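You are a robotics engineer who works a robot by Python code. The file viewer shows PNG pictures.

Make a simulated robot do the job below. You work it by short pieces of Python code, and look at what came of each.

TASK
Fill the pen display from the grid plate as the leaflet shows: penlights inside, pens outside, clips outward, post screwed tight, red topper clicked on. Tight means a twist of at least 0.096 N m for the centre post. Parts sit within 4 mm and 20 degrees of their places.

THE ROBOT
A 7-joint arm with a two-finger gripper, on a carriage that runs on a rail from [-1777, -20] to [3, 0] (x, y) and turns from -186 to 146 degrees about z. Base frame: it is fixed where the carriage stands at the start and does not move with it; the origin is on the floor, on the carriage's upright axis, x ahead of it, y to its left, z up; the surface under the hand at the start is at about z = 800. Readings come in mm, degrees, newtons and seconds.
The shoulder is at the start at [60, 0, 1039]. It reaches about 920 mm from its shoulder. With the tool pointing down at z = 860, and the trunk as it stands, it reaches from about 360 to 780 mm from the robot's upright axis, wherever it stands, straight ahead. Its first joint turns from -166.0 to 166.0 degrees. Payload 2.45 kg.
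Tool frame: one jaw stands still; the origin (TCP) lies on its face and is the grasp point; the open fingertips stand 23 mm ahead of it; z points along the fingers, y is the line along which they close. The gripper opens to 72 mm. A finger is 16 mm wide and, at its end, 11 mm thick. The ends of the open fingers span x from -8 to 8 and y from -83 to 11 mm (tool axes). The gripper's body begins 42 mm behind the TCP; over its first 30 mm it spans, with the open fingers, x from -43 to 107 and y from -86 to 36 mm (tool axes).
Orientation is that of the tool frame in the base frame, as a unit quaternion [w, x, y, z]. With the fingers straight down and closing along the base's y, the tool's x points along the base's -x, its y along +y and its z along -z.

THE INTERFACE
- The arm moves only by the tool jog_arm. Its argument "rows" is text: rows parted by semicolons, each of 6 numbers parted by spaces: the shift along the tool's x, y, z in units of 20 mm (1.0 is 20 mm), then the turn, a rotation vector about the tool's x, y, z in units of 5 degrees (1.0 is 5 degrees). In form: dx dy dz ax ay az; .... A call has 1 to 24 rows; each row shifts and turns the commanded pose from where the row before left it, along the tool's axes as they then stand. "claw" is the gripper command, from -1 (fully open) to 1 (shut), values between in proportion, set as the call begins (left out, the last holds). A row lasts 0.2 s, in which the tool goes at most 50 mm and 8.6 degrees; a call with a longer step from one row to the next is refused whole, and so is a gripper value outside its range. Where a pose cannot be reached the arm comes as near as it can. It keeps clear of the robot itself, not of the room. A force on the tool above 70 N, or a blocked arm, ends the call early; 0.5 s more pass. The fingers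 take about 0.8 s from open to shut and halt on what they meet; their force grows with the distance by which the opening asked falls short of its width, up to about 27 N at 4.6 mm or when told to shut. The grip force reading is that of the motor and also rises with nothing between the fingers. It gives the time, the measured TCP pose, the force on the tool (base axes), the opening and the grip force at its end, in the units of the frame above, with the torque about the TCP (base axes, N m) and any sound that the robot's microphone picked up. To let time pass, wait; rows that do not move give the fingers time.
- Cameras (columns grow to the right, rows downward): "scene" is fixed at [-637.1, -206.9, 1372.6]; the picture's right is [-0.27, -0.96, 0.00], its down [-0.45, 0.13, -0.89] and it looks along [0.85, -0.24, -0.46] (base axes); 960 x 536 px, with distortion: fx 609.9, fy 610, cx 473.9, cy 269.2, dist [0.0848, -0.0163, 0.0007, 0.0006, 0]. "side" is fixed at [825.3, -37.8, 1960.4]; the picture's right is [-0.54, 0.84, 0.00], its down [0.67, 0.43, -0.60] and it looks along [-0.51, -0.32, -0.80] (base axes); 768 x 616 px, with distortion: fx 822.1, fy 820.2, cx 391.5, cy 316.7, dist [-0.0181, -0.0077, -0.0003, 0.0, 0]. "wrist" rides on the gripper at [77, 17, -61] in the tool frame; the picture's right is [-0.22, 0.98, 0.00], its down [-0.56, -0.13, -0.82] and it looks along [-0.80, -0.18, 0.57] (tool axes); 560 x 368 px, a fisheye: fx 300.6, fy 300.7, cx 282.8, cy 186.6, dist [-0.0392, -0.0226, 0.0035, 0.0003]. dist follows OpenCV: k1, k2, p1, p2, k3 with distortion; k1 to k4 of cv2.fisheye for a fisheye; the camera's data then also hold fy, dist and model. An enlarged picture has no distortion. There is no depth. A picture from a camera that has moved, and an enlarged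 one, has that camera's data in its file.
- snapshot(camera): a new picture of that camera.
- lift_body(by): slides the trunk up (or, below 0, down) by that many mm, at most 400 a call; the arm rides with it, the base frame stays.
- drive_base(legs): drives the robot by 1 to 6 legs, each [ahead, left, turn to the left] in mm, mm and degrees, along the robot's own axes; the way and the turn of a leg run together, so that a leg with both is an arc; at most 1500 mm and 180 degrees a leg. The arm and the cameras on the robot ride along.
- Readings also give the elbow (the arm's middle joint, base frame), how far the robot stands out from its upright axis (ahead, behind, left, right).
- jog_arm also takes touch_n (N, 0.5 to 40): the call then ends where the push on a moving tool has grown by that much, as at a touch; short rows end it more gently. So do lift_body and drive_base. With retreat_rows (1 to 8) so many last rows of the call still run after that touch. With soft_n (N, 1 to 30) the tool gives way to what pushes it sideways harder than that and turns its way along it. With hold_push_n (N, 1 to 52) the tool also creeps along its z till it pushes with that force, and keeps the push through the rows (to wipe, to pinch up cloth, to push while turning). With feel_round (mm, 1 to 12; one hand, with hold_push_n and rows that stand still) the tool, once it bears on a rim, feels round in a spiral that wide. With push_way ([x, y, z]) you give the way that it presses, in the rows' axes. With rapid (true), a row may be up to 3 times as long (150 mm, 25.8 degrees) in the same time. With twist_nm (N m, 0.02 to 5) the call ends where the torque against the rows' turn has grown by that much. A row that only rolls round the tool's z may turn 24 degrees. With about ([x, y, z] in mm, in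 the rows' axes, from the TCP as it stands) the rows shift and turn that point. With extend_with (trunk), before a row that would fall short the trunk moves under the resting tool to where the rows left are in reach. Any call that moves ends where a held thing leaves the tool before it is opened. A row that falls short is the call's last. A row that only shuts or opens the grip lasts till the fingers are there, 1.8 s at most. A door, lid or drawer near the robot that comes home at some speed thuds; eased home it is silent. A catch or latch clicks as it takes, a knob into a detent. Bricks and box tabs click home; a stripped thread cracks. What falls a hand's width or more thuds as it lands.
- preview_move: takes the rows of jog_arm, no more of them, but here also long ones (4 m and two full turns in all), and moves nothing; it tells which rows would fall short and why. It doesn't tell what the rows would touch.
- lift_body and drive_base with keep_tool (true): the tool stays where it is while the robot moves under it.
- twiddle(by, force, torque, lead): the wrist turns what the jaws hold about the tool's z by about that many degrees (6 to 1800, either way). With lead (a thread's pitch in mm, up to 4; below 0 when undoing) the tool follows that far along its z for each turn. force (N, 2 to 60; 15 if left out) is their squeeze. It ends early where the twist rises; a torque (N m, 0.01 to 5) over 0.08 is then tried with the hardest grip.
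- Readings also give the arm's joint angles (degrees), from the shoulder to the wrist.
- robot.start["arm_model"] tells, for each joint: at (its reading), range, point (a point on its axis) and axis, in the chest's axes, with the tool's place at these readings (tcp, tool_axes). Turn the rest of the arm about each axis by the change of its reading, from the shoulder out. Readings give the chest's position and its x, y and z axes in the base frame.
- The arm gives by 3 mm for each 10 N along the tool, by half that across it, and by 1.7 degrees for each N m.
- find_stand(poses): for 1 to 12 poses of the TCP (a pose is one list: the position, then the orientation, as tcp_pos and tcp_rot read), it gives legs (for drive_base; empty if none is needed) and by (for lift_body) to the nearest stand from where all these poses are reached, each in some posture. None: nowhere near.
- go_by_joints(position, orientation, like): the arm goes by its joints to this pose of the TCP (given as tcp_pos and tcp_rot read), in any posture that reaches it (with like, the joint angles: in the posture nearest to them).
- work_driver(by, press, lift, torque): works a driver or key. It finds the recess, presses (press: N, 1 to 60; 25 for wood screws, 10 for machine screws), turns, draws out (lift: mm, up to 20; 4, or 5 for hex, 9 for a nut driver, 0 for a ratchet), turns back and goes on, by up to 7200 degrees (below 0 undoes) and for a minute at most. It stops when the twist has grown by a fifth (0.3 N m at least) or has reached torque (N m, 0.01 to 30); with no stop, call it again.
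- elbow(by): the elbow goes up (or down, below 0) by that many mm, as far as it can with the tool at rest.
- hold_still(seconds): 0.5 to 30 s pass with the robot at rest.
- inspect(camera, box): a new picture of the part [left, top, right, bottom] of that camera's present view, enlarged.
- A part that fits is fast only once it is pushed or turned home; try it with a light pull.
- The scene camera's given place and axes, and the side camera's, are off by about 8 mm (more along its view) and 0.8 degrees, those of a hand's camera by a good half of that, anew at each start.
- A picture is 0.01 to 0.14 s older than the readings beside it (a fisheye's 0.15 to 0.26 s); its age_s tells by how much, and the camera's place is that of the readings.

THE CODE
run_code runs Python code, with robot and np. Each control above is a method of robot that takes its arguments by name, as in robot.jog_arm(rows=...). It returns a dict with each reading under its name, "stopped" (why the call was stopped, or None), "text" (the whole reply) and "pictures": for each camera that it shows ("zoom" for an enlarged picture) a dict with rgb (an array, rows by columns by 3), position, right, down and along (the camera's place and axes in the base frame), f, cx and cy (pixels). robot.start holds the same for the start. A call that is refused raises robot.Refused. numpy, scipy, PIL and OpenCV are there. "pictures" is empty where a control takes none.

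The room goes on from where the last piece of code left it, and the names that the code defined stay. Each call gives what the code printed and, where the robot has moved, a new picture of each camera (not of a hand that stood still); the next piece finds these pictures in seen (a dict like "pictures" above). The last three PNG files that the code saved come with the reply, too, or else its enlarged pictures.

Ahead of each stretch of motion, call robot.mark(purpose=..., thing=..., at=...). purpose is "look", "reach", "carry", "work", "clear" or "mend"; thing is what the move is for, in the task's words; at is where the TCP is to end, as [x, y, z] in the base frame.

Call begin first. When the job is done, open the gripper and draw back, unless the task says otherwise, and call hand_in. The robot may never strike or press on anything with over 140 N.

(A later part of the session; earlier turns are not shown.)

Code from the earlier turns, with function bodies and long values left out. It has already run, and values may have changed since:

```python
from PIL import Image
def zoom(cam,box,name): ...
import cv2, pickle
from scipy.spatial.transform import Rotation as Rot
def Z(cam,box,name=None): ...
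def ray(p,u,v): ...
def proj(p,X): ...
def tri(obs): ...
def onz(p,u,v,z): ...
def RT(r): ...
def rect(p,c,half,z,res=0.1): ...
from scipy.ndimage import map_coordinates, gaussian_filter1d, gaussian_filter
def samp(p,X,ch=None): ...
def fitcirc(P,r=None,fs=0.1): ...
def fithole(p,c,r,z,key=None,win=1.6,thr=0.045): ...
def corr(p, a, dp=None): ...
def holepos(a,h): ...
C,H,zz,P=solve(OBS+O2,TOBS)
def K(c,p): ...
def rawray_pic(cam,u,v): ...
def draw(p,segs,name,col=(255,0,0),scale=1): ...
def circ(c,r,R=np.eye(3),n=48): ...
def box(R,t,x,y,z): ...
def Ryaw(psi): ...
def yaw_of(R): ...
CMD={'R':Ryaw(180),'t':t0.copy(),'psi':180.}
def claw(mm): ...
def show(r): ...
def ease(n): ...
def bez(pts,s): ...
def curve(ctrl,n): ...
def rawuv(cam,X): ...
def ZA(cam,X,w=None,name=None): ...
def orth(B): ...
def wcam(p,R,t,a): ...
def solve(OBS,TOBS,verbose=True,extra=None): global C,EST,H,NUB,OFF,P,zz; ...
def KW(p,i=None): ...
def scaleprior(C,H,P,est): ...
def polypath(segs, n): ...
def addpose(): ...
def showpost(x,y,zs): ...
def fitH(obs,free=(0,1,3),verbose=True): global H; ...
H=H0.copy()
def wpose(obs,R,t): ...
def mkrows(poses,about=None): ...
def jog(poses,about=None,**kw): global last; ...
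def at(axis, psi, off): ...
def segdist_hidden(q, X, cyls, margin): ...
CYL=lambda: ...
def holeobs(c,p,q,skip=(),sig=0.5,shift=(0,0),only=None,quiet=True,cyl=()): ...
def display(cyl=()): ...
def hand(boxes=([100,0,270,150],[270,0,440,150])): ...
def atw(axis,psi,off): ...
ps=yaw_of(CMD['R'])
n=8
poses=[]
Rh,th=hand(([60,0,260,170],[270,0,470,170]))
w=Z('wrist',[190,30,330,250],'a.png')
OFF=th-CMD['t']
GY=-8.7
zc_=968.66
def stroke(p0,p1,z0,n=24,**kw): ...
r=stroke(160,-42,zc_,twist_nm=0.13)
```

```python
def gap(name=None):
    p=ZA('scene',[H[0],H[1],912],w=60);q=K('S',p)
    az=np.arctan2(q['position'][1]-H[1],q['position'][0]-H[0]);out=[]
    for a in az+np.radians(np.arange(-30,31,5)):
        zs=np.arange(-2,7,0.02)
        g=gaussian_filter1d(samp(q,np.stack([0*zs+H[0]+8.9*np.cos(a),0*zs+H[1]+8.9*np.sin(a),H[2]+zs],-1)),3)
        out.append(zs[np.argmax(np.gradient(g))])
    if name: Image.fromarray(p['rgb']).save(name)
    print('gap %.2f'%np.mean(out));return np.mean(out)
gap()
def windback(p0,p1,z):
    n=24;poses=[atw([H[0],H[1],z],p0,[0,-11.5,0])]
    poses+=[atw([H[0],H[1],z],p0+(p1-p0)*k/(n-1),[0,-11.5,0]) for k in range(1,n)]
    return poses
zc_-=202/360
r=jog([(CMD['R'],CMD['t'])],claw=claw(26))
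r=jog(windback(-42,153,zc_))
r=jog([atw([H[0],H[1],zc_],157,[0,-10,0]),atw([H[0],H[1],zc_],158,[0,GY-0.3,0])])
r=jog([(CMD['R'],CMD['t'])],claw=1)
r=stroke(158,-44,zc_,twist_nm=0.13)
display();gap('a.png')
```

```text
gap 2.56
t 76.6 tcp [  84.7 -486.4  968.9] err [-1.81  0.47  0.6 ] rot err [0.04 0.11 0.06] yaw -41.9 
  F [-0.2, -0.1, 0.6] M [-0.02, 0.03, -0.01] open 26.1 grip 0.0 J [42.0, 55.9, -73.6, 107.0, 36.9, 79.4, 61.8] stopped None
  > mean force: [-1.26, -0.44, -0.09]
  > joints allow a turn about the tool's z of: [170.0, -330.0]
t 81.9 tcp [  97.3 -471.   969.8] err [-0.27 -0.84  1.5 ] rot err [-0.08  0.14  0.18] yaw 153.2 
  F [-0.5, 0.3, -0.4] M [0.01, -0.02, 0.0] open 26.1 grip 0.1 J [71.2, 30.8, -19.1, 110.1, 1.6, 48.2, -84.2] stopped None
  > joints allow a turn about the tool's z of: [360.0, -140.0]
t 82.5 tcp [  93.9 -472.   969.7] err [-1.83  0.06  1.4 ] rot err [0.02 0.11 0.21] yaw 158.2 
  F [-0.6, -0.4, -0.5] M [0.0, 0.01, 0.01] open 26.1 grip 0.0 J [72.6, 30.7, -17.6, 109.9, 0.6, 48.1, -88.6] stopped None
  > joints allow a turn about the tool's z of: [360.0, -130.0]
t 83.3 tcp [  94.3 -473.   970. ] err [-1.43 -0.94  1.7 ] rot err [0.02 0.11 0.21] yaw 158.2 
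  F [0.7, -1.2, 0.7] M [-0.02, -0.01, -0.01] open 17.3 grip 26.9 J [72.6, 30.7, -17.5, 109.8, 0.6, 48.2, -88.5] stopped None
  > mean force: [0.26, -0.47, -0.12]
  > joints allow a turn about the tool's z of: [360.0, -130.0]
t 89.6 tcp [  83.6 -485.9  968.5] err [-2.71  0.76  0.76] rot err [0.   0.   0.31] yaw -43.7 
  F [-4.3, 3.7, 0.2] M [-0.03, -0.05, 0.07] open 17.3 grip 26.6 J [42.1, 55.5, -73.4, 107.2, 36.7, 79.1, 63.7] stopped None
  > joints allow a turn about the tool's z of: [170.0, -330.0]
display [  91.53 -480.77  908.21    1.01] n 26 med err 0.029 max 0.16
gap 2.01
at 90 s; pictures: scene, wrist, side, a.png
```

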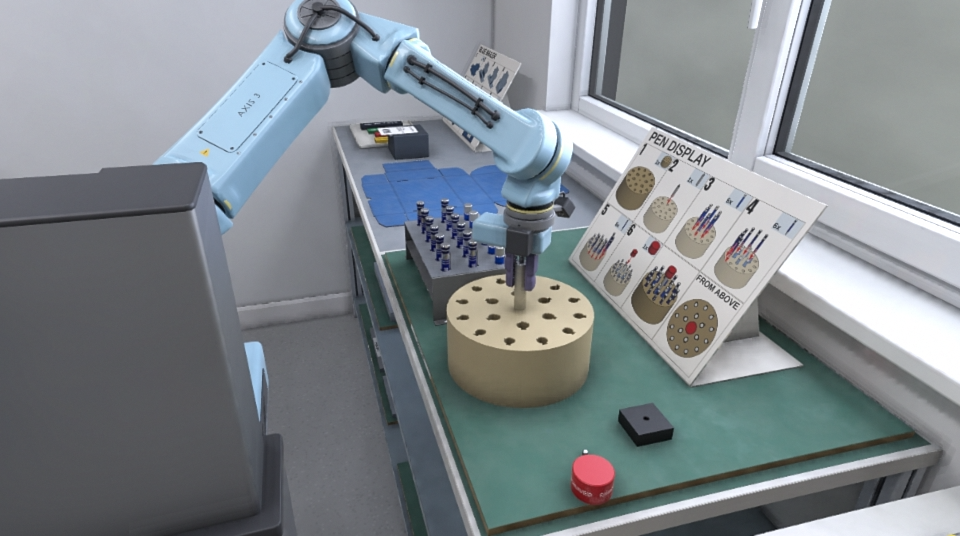

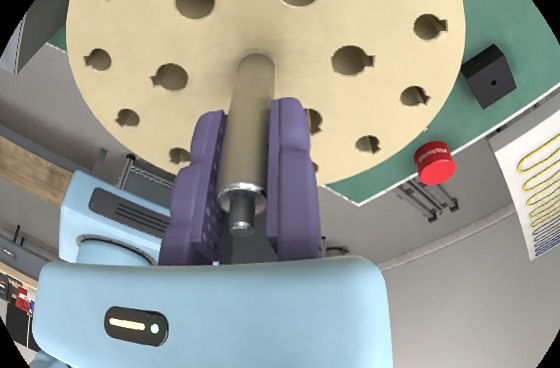

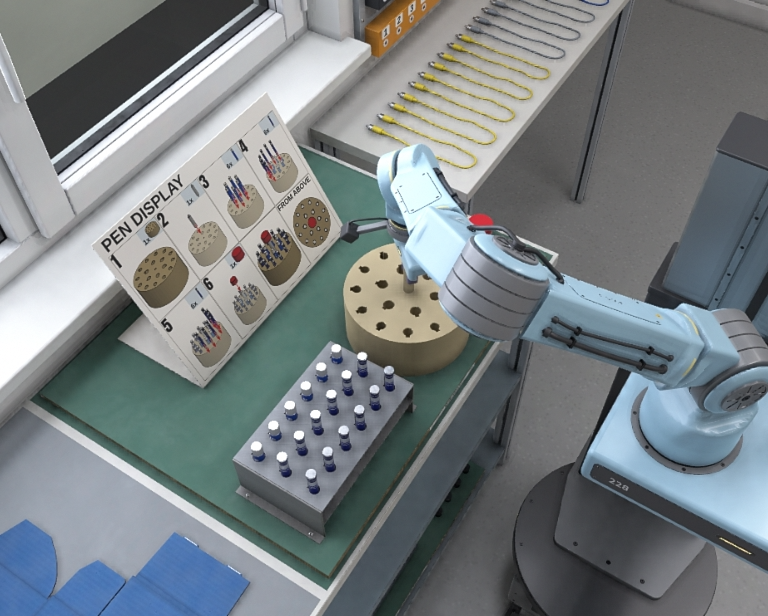

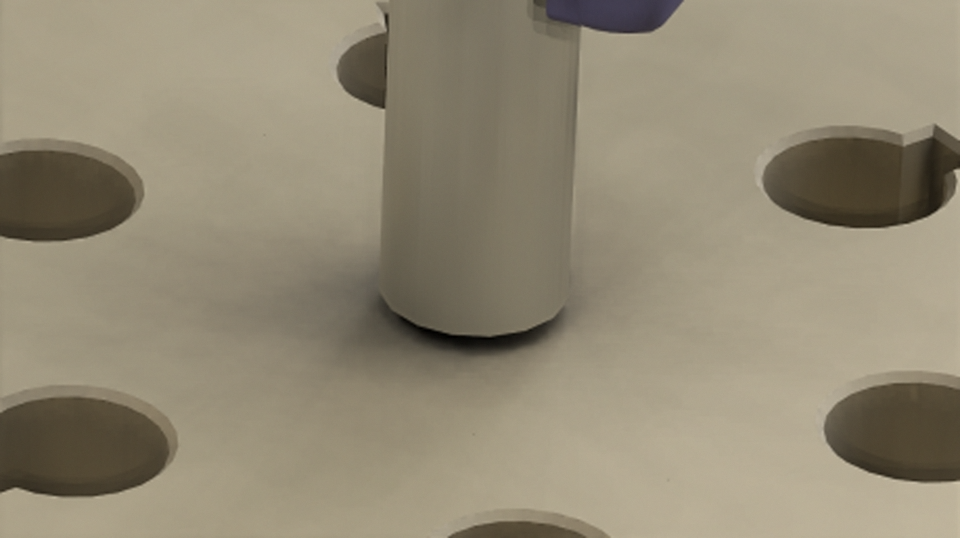

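```python
import io,contextlib
def quiet(f,*a,**k):
    with contextlib.redirect_stdout(io.StringIO()): return f(*a,**k)
def regrip(p0,z):
    quiet(jog,[(CMD['R'],CMD['t'])],claw=claw(26))
    n=24;poses=[atw([H[0],H[1],z],p0,[0,-11.5,0])]
    poses+=[atw([H[0],H[1],z],p0+(150-p0)*k/(n-1),[0,-11.5,0]) for k in range(1,n)]
    quiet(jog,poses)
    quiet(jog,[atw([H[0],H[1],z],156,[0,-10,0]),atw([H[0],H[1],z],158,[0,GY-0.3,0])])
    r=jog([(CMD['R'],CMD['t'])],claw=1)
    Rh,th=hand(([60,0,260,170],[270,0,470,170]))
    a=Rh.T@(np.array([H[0],H[1],th[2]])-th);print('post in tool',a);return np.array([a[0],GY,0])
def stroke2(ab,deg,n=24,**kw):
    c=CMD['t']+CMD['R']@ab;p0=yaw_of(CMD['R'])
    return jog([at(c-[0,0,deg/360*k/n],p0-deg*k/n,ab) for k in range(1,n+1)],**kw)
for i in range(2):
    zc_-=202/360
    ab=regrip(yaw_of(CMD['R']),zc_)
    r=stroke2(ab,202,twist_nm=0.13)
    display();g_=gap('a.png')
    if r['stopped']: break
```

```text
t 97.4 tcp [  96.8 -473.5  969.1] err [ 0.85 -1.39  1.36] rot err [ 0.18  0.32 -0.01] yaw 158.0 
  F [0.1, -1.8, -0.4] M [-0.01, 0.02, 0.04] open 17.0 grip 27.0 J [72.8, 30.8, -17.1, 109.7, 0.1, 48.3, -87.9] stopped None
  > mean force: [-0.22, -0.77, 0.16]
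  > joints allow a turn about the tool's z of: [360.0, -130.0]
hand [  96.44 -473.37  968.75] -cmd [ 0.49 -1.27  1.01] rot [-0.01  0.3  -0.01] n 10 e 0.39
post in tool [ 1.78 -8.69  0.03]
t 102.6 tcp [  84.2 -484.7  967.7] err [ 0.48 -0.17  0.53] rot err [-0.15 -0.06 -0.31] yaw -44.3 
  F [3.1, 0.9, -0.4] M [0.0, -0.03, -0.03] open 17.0 grip 27.1 J [42.3, 55.1, -73.1, 107.4, 36.7, 78.7, 64.3] stopped None
  > joints allow a turn about the tool's z of: [170.0, -330.0]
display [  91.54 -480.77  908.21    1.01] n 26 med err 0.032 max 0.19
gap 1.41
t 109.8 tcp [  94.8 -472.9  968.3] err [-1.15 -0.79  1.13] rot err [ 0.29  0.29 -0.49] yaw 157.5 
  F [0.0, -0.2, 0.6] M [-0.05, 0.03, 0.02] open 16.9 grip 26.4 J [73.3, 30.7, -16.5, 109.4, -0.7, 48.8, -87.0] stopped None
  > mean force: [-0.15, 1.04, 0.27]
  > joints allow a turn about the tool's z of: [360.0, -130.0]
hand [  96.67 -473.63  968.99] -cmd [ 0.71 -1.52  1.81] rot [ 0.24  0.34 -0.47] n 10 e 0.38
post in tool [ 2.01 -8.56 -0.  ]
t 115.0 tcp [  84.5 -485.3  968.6] err [ 1.16 -1.01  1.99] rot err [-0.19 -0.17 -0.41] yaw -44.4 
  F [2.5, 2.9, 0.2] M [-0.03, -0.23, 0.02] open 16.9 grip 27.2 J [42.1, 55.4, -73.6, 107.4, 36.9, 79.2, 63.9] stopped None
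  > joints allow a turn about the tool's z of: [170.0, -330.0]
display [  91.52 -480.78  908.21    1.01] n 26 med err 0.029 max 0.17
gap 0.90
at 115 s; pictures: scene, wrist, side, a.png
```

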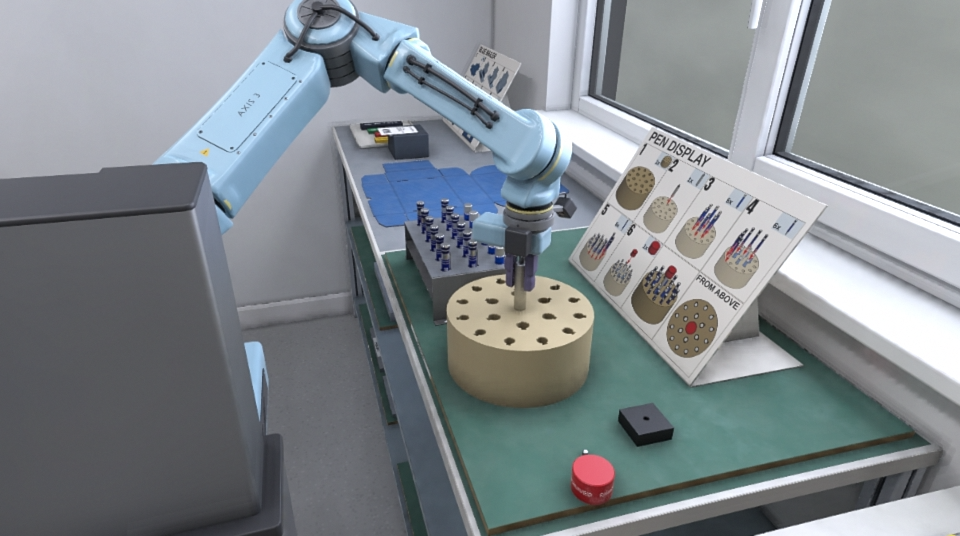

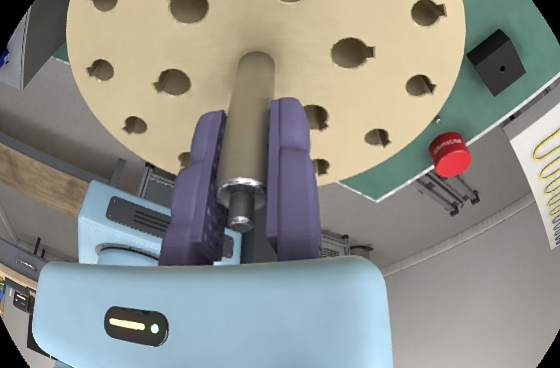

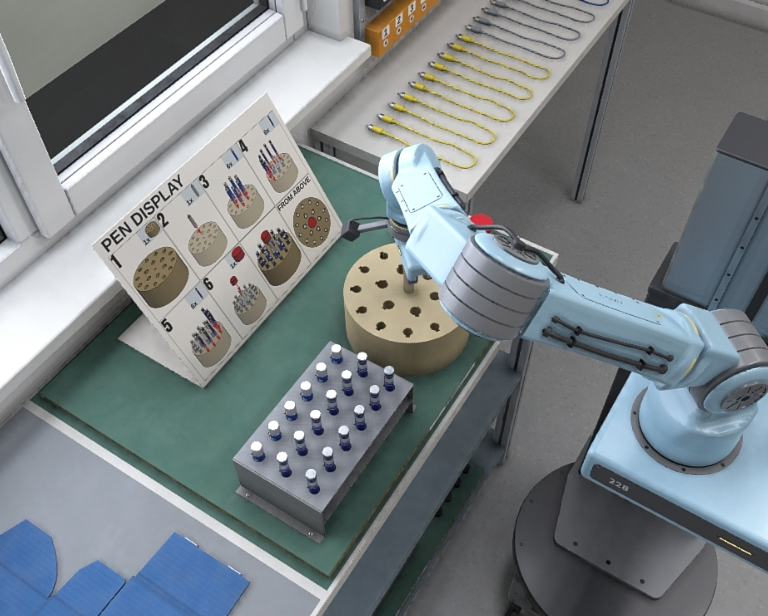

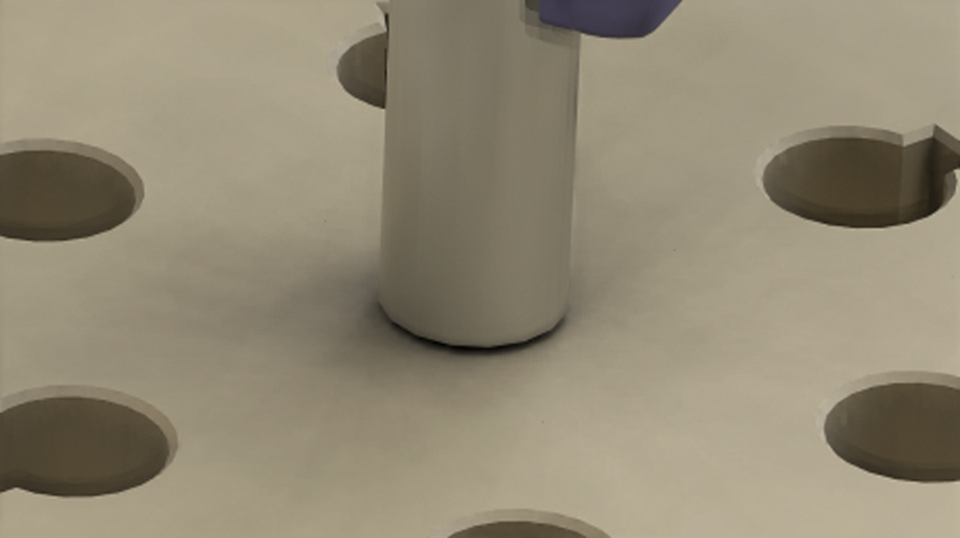

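```python
r=robot.snapshot(camera='wrist');print({k:v for k,v in r.items() if k!='pictures'})
zc_=968.0
p0=yaw_of(CMD['R'])
r=jog([(CMD['R'],CMD['t'])]*2,claw=claw(26))
Rh,th=hand(([60,0,260,170],[270,0,470,170]))
OFF=th-CMD['t']
n=24;poses=[atw([H[0],H[1],zc_],p0,[0,-11.5,0])]
poses+=[atw([H[0],H[1],zc_],p0+(150-p0)*k/(n-1),[0,-11.5,0]) for k in range(1,n)]
r=jog(poses)
p=atw([H[0],H[1],zc_],158,[0,-10.5,0])
r=jog([atw([H[0],H[1],zc_],156,[0,-11,0]),p,p,p])
Rh,th=hand(([60,0,260,170],[270,0,470,170]))
print('post in tool',Rh.T@(np.array([H[0],H[1],th[2]])-th))
```

```text
{'stopped': None, 'text': 'taken', 'taken': ''}
t 115.8 tcp [  81.9 -485.9  968.2] err [-1.44 -1.61  1.59] rot err [ 0.13  0.32 -0.52] yaw -44.5 
  F [0.8, 0.4, -0.1] M [0.01, 0.02, -0.04] open 25.6 grip 0.0 J [42.1, 55.7, -73.8, 107.2, 36.7, 79.2, 64.2] stopped None
  > mean force: [1.13, 0.67, 0.13]
  > joints allow a turn about the tool's z of: [170.0, -330.0]
hand [  82.83 -486.37  968.49] -cmd [-0.51 -2.08  1.88] rot [-0.    0.08 -0.59] n 7 e 0.15
t 121.1 tcp [  97.5 -470.9  968.5] err [-0.29 -2.16  2.38] rot err [ 0.03  0.11 -0.27] yaw 149.7 
  F [-0.8, -0.4, -0.5] M [-0.03, 0.01, 0.0] open 25.6 grip 0.0 J [71.2, 30.7, -19.1, 110.2, 1.7, 48.4, -81.1] stopped None
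  > joints allow a turn about the tool's z of: [360.0, -140.0]
t 121.9 tcp [  94.6 -469.1  968.3] err [-1.37 -0.14  2.18] rot err [ 0.13  0.09 -0.26] yaw 157.7 
  F [0.0, 0.2, -0.5] M [0.03, -0.01, 0.01] open 25.6 grip 0.1 J [73.1, 30.4, -16.8, 110.3, 0.1, 47.9, -87.5] stopped None
  > mean force: [-0.1, 0.42, 0.0]
  > joints allow a turn about the tool's z of: [360.0, -130.0]
hand [  96.14 -470.06  967.54] -cmd [ 0.16 -1.1   1.42] rot [ 0.08  0.17 -0.43] n 10 e 0.45
post in tool [  0.17 -11.67  -0.  ]
at 122 s; pictures: scene, wrist, side, 124_zoom.png, 127_zoom.png, 128_zoom.png
```

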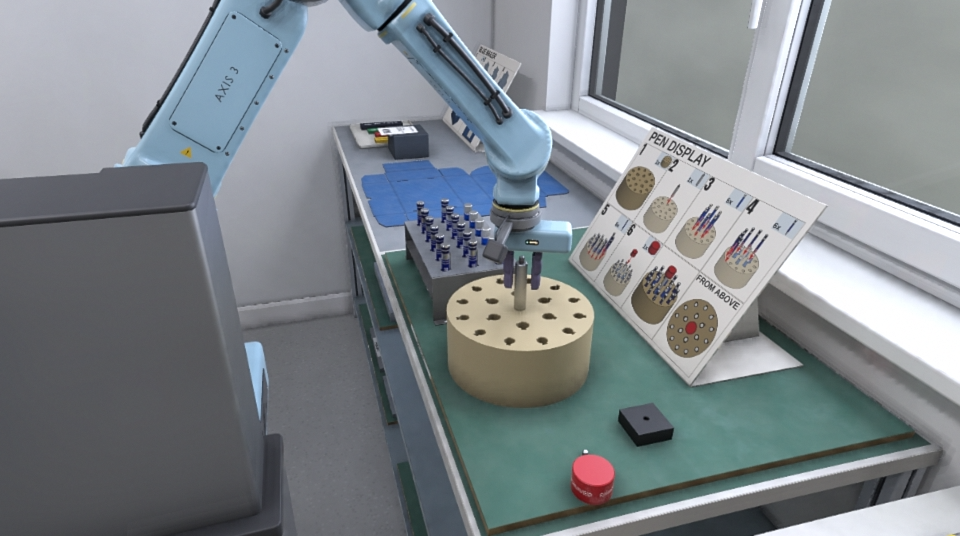

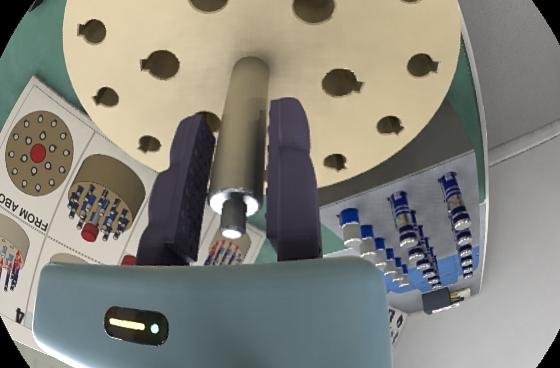

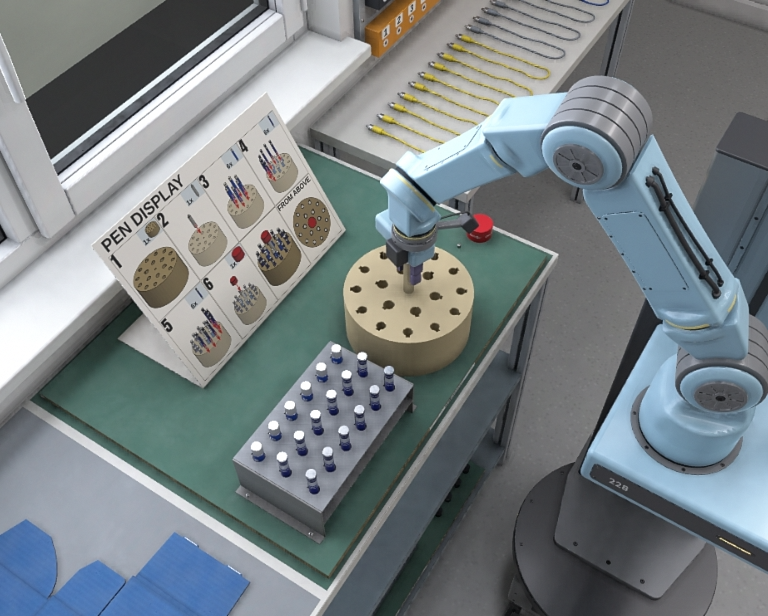

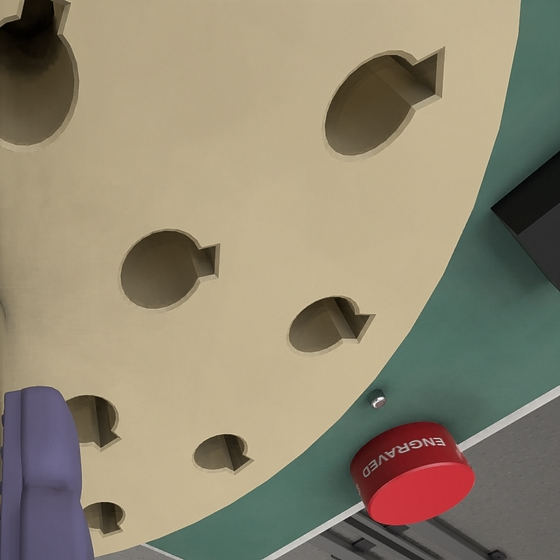

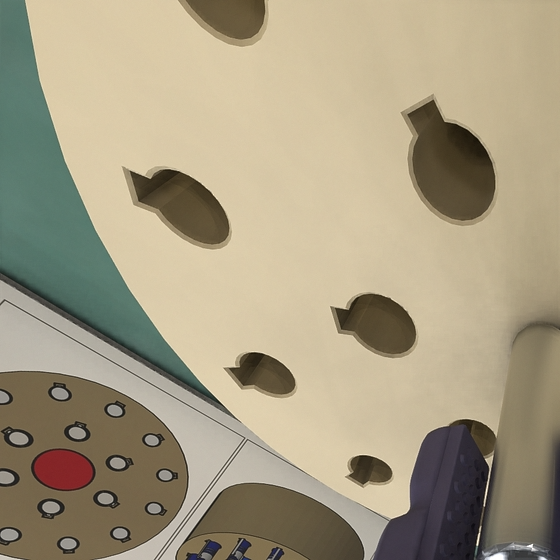

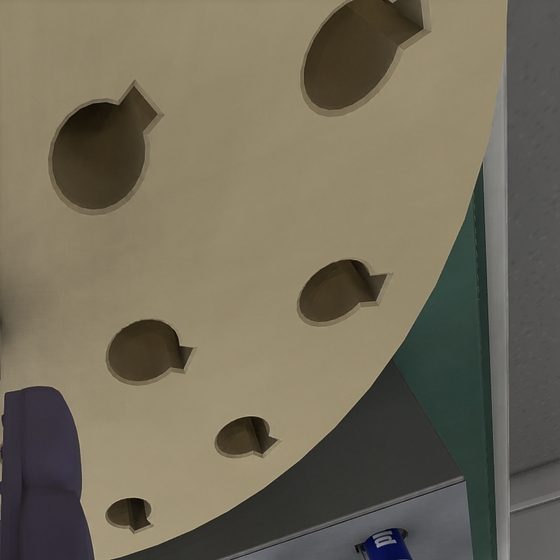

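```python
OFF=th-CMD['t']
def settle_grip(z):
    p=atw([H[0],H[1],z],yaw_of(CMD['R']),[0,GY-0.3,0])
    quiet(jog,[p]);r=jog([p],claw=1)
    Rh,th=hand(([60,0,260,170],[270,0,470,170]))
    a=Rh.T@(np.array([H[0],H[1],th[2]])-th);print('post in tool',a);return np.array([a[0],GY,0])
def axis_torque(r,ab):
    R=CMD['R'];return (np.array(r['moment'])-np.cross(R@ab/1000,r['force']))[2]
ab=settle_grip(th[2])
for i in range(2):
    r=stroke2(ab,101,twist_nm=0.12);print('torque about post %.3f'%axis_torque(r,ab))
    display();g_=gap('a.png')
    if r['stopped']: break
```

```text
t 123.1 tcp [  94.3 -472.6  969.1] err [-0.43 -1.26  2.98] rot err [ 0.11 -0.02 -0.37] yaw 157.6 
  F [0.0, 0.9, -0.2] M [-0.01, 0.01, 0.02] open 16.8 grip 26.6 J [73.3, 30.7, -16.8, 109.7, 0.1, 48.3, -87.7] stopped None
  > mean force: [0.51, 2.5, 0.16]
  > joints allow a turn about the tool's z of: [360.0, -130.0]
hand [  94.92 -472.82  968.07] -cmd [ 0.19 -1.49  1.95] rot [ 0.09  0.17 -0.41] n 10 e 0.45
post in tool [ 0.1  -8.65 -0.  ]
t 128.2 tcp [  98.7 -485.4  968.4] err [ 0.08 -1.21  2.56] rot err [ 0.    0.   -0.38] yaw 56.6 
  F [-1.3, -1.7, -0.4] M [0.04, -0.01, 0.02] open 16.8 grip 26.7 J [53.5, 39.1, -46.0, 107.2, 21.2, 58.0, -10.2] stopped None
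  > joints allow a turn about the tool's z of: [270.0, -230.0]
torque about post 0.001
display [  91.5  -480.77  908.21    1.03] n 31 med err 0.026 max 0.14
gap 0.63
t 133.4 tcp [  85.  -487.2  967.3] err [-0.26 -1.65  1.74] rot err [-0.04 -0.11 -0.67] yaw -44.7 
  F [-3.7, -3.6, 0.4] M [0.02, -0.04, 0.02] open 16.8 grip 26.9 J [42.0, 55.5, -73.2, 107.2, 36.9, 78.8, 64.7] stopped None
  > joints allow a turn about the tool's z of: [170.0, -330.0]
torque about post 0.019
display [  91.53 -480.77  908.21    1.02] n 27 med err 0.031 max 0.19
gap 0.37
at 133 s; pictures: scene, wrist, side, a.png
```

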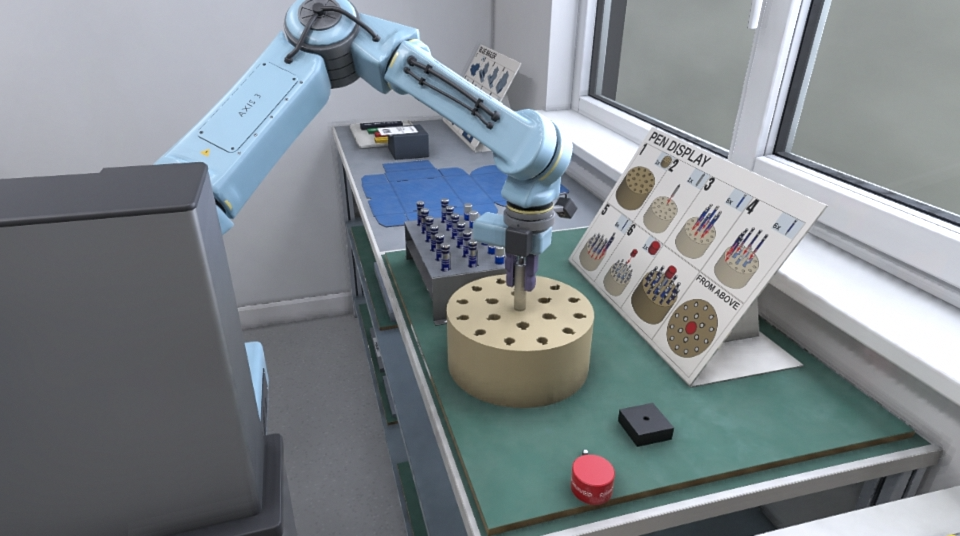

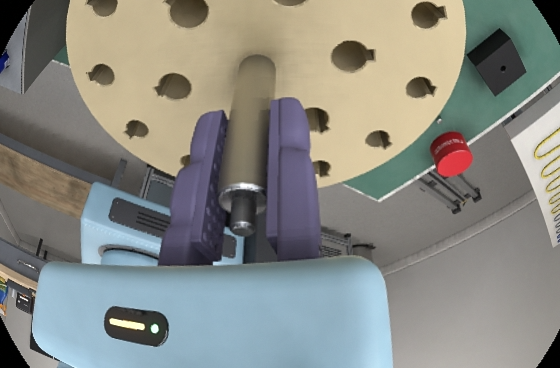

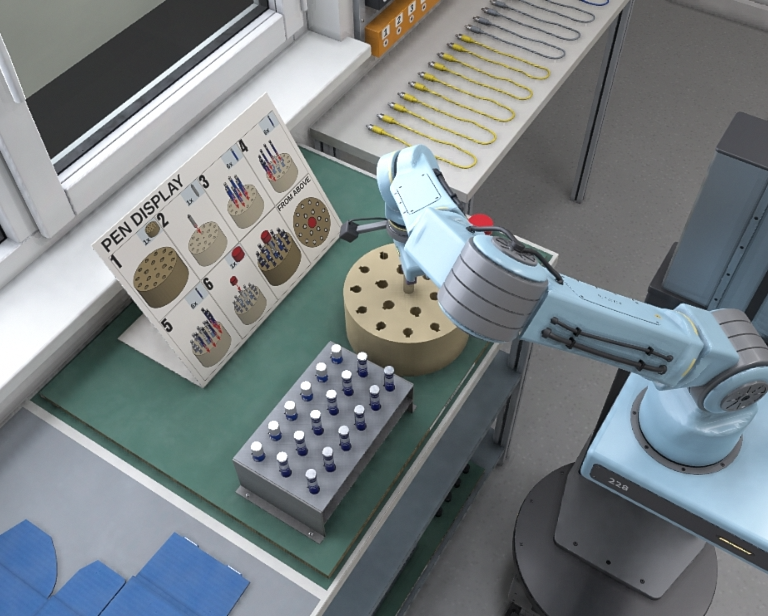

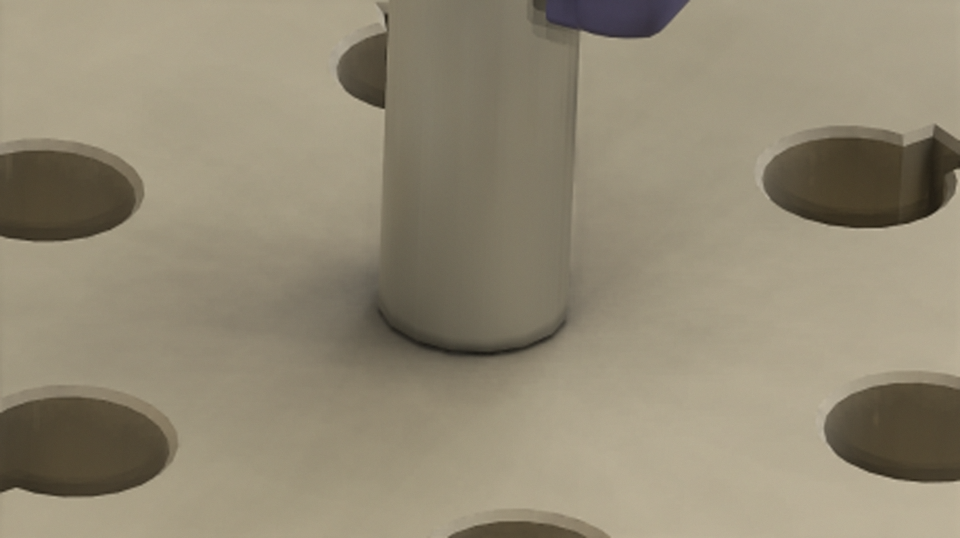

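```python
zc_=967.5
p0=yaw_of(CMD['R'])
quiet(jog,[(CMD['R'],CMD['t'])],claw=claw(26))
n=24;poses=[atw([H[0],H[1],zc_],p0,[0,-11.5,0])]
poses+=[atw([H[0],H[1],zc_],p0+(150-p0)*k/(n-1),[0,-11.5,0]) for k in range(1,n)]
quiet(jog,poses)
p=atw([H[0],H[1],zc_],158,[0,-10.5,0])
r=jog([atw([H[0],H[1],zc_],156,[0,-11,0]),p,p,p])
Rh,th=hand(([60,0,260,170],[270,0,470,170]));OFF=th-CMD['t']
ab=settle_grip(th[2])
for i in range(2):
    r=stroke2(ab,84,twist_nm=0.12);print('torque about post %.3f'%axis_torque(r,ab))
    display();g_=gap('a.png')
    if r['stopped']: break
```

```text
t 139.9 tcp [  95.9 -471.2  969.2] err [ 0.6  -1.26  3.12] rot err [ 0.29  0.29 -0.96] yaw 157.0 
  F [0.1, -0.3, -0.9] M [0.0, -0.03, 0.01] open 25.9 grip 0.0 J [73.1, 30.6, -16.6, 109.9, -0.4, 48.4, -86.5] stopped None
  > mean force: [-0.11, -0.04, 0.15]
  > joints allow a turn about the tool's z of: [360.0, -130.0]
hand [  97.63 -471.32  968.38] -cmd [ 2.33 -1.38  2.3 ] rot [ 0.27  0.34 -0.81] n 10 e 0.36
t 141.3 tcp [  94.2 -471.6  968.8] err [ 1.63 -0.56  2.72] rot err [ 0.29  0.29 -0.37] yaw 157.6 
  F [-1.7, -0.1, 1.2] M [-0.04, -0.01, 0.02] open 17.2 grip 27.4 J [73.5, 30.7, -16.5, 109.8, -0.5, 48.4, -87.2] stopped None
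  > mean force: [0.45, -0.32, 0.04]
  > joints allow a turn about the tool's z of: [360.0, -130.0]
hand [  94.24 -472.35  968.35] -cmd [ 1.67 -1.31  2.27] rot [ 0.18  0.36 -0.46] n 10 e 0.40
post in tool [-0.71 -8.82 -0.01]
t 146.4 tcp [  99.  -482.2  969.9] err [ 0.47 -1.11  4.05] rot err [ 0.32 -0.05 -0.26] yaw 73.7 
  F [1.5, 1.3, 0.5] M [0.04, -0.01, 0.1] open 17.0 grip 27.2 J [56.6, 36.9, -40.6, 107.6, 17.2, 55.8, -22.5] stopped None
  > joints allow a turn about the tool's z of: [290.0, -220.0]
torque about post 0.114
display [  91.5  -480.77  908.21    1.02] n 29 med err 0.025 max 0.14
gap 0.88
t 149.4 tcp [  98.2 -486.7  968.1] err [9.04 1.37 2.49] rot err [-0.03 -0.36 56.52] yaw 46.5 
  F [1.4, 0.2, -0.1] M [-0.03, -0.05, -0.16] open 17.0 grip 27.1 J [51.6, 40.5, -49.3, 106.9, 23.1, 60.0, -2.8] stopped stopped in row 9: the torque grew by the amount asked; the commanded pose is now the measured one
  > joints allow a turn about the tool's z of: [260.0, -240.0]
  > stopped in row 9: the torque grew by the amount asked; the commanded pose is now the measured one
torque about post -0.148
display [  91.5  -480.76  908.21    1.02] n 32 med err 0.032 max 0.17
gap 0.87
at 149 s; pictures: scene, wrist, side, a.png
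```

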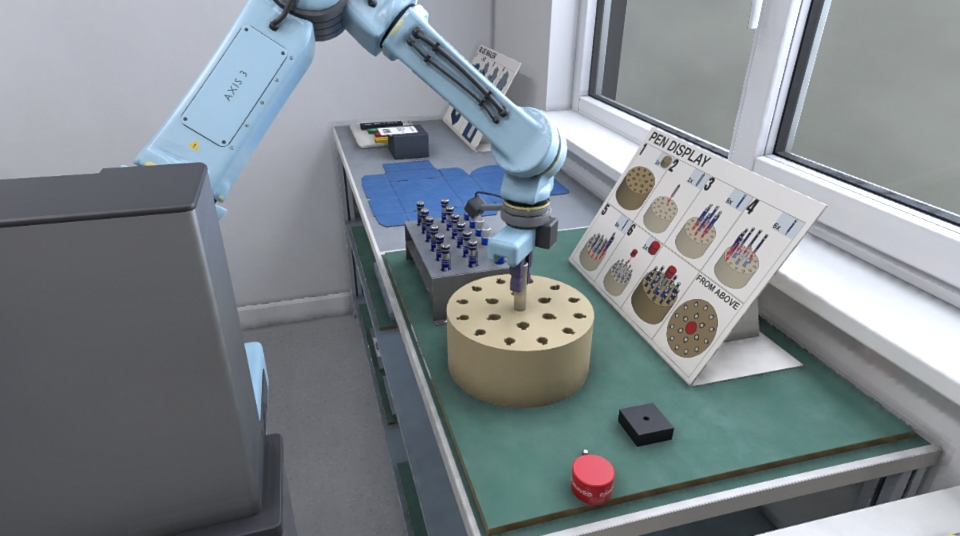

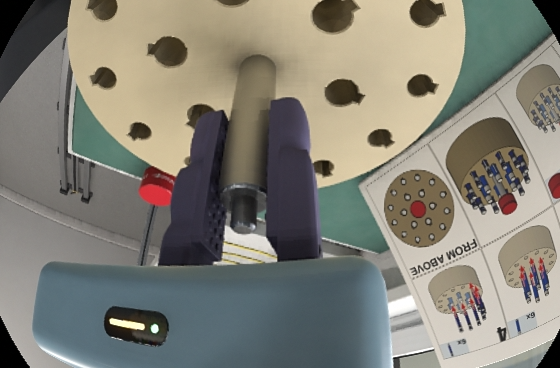

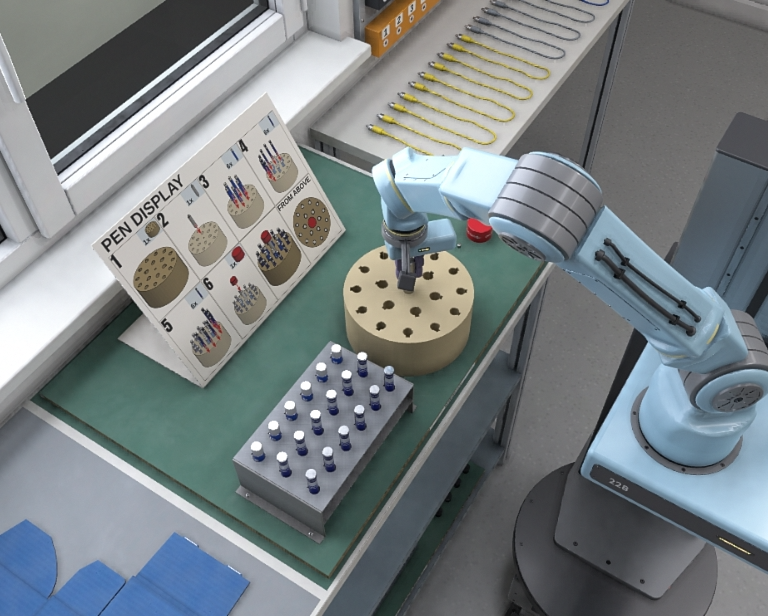

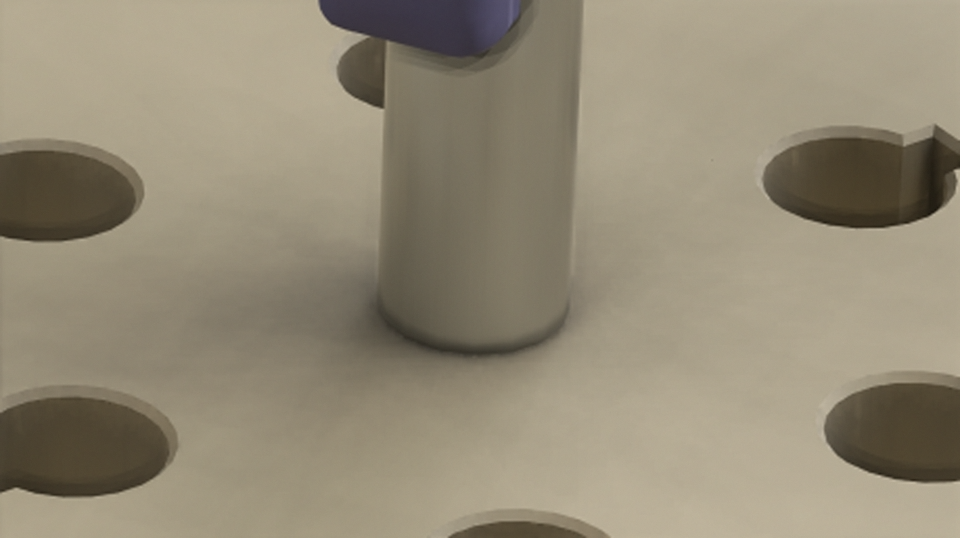

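```python
for i in range(2):
    r=robot.hold_still(seconds=0.5);print(r['moment'],r.get('mean force'),r['tcp_rot'])
last=r
R,t=RT(r);CMD['R'],CMD['t']=R.copy(),t.copy();OFF=np.zeros(3)
Rh,th=hand(([60,0,260,170],[270,0,470,170]))
CMD['R'],CMD['t']=Rh.copy(),th.copy()
ab=Rh.T@(np.array([H[0],H[1],th[2]])-th);print(ab);ab[2]=0
c=th+Rh@ab
def roll(deg):
    R2=Rh@Rot.from_rotvec([0,0,np.radians(deg)]).as_matrix();return R2,c-R2@ab
r=jog([roll(1),roll(2),roll(3),roll(3),roll(3)]);print('torque about post %.3f'%axis_torque(r,ab))
r=robot.hold_still(seconds=0.5);print('torque about post %.3f'%axis_torque(r,ab))
```

```text
[0.02, 0.01, -0.16] [0.15, 0.45, 0.03] [0.0, 0.918, 0.396, 0.002]
[-0.01, 0.01, -0.19] [0.0, 0.2, -0.13] [0.0, 0.918, 0.397, 0.002]
hand [  97.99 -486.28  968.05] -cmd [-0.21  0.42 -0.05] rot [ 0.16  0.16 -0.14] n 10 e 0.29
[-0.44 -8.5   0.02]
t 151.4 tcp [  98.  -486.9  968.1] err [ 0.31 -0.29  0.05] rot err [-0.1  -0.01  1.03] yaw 44.7 
  F [0.1, -0.7, -0.2] M [0.02, -0.03, 0.25] open 17.0 grip 26.9 J [51.4, 40.8, -49.8, 106.9, 23.5, 60.3, -1.4] stopped None
  > mean force: [0.03, -0.06, 0.22]
  > joints allow a turn about the tool's z of: [260.0, -240.0]
torque about post 0.246
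torque about post 0.255
at 152 s; pictures: scene, wrist, side, 163_zoom.png, 164_zoom.png
```

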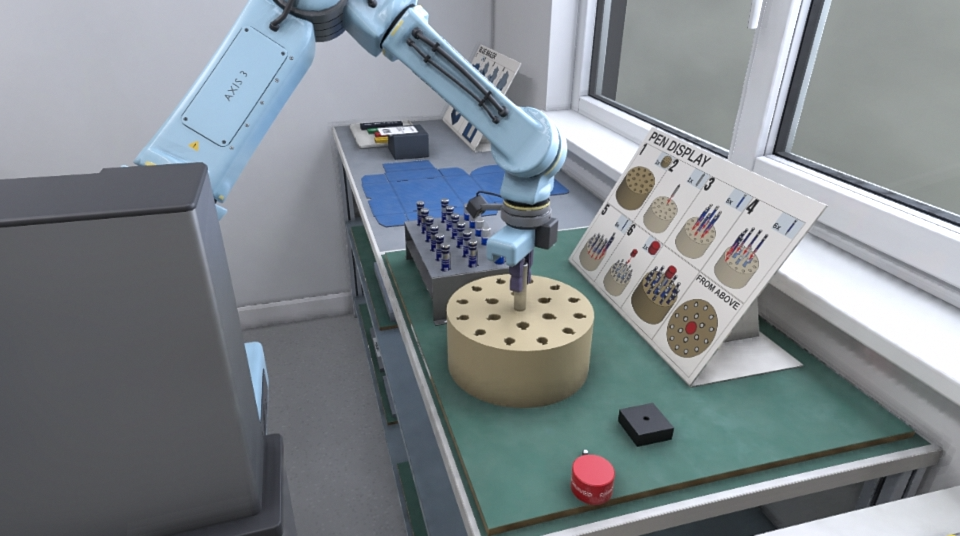

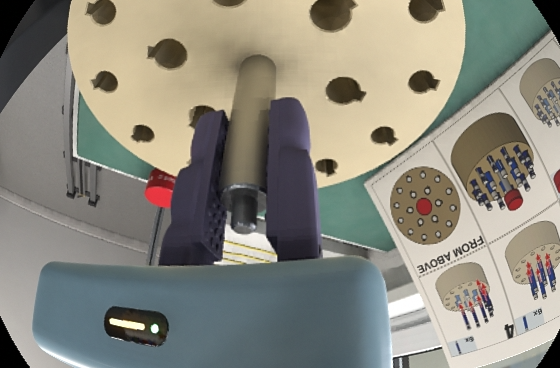

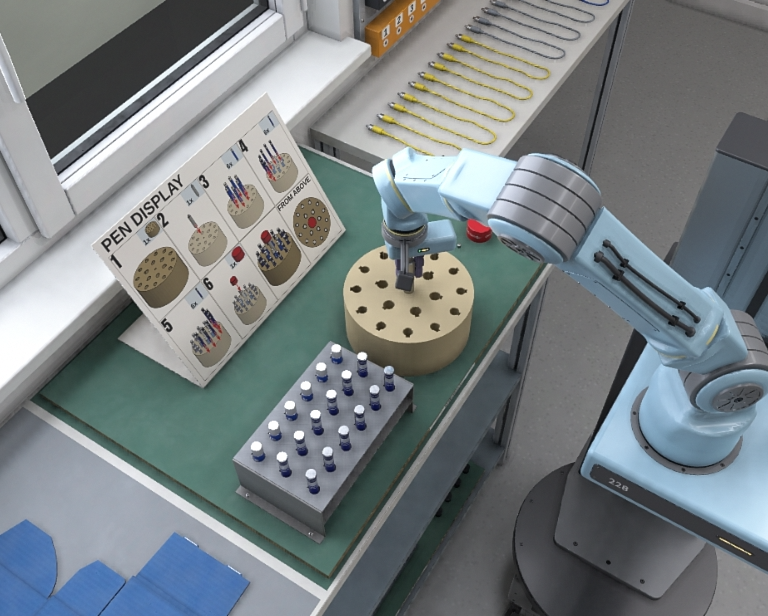

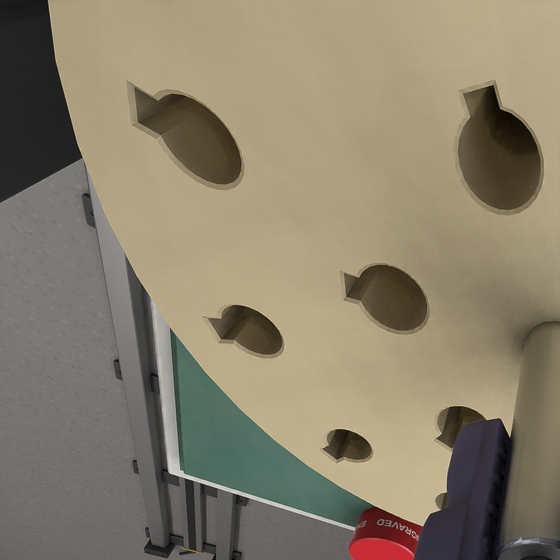

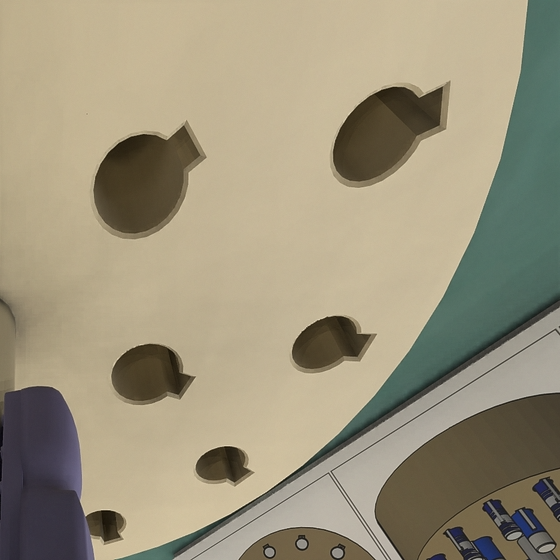

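```python
display();
def side_rect(q,c,w=(-16,16),zr=(890,950),res=0.07,az=None):
    d=q['position'][:2]-np.array(c[:2]);d/=np.linalg.norm(d);e=np.array([-d[1],d[0],0])
    s=np.arange(w[0],w[1],res);z=np.arange(zr[1],zr[0],-res)
    X=np.array([c[0],c[1],0])+s[None,:,None]*e+z[:,None,None]*np.array([0,0,1.])
    uv=proj(q,X).astype(np.float32)
    im=cv2.remap(q['rgb'],uv[...,0],uv[...,1],cv2.INTER_CUBIC)
    for zz_ in range(int(zr[0]),int(zr[1]),5):
        y=int((zr[1]-zz_)/res);cv2.line(im,(0,y),(25,y),(255,255,0),1);cv2.putText(im,str(zz_),(0,y-2),0,0.4,(255,255,0))
    for s_ in range(-15,16):
        x=int((s_-w[0])/res);cv2.line(im,(x,0),(x,20 if s_%5==0 else 8),(255,255,0),1)
    return im
ims=[]
for n in('N0','L0'):
    p=ZA('scene',P[n]-[0,0,20],w=80);ims.append(side_rect(K('S',p),P[n]))
Image.fromarray(np.hstack(ims)).save('a.png')
p=ZA('side',P['N5']-[0,0,70],w=128,name='b.png')
p=ZA('scene',P['N0']-[0,0,80],w=140,name='c.png')
```

```text
display [  91.5  -480.77  908.21    1.02] n 32 med err 0.027 max 0.23
at 152 s; pictures: a.png, b.png, c.png
```

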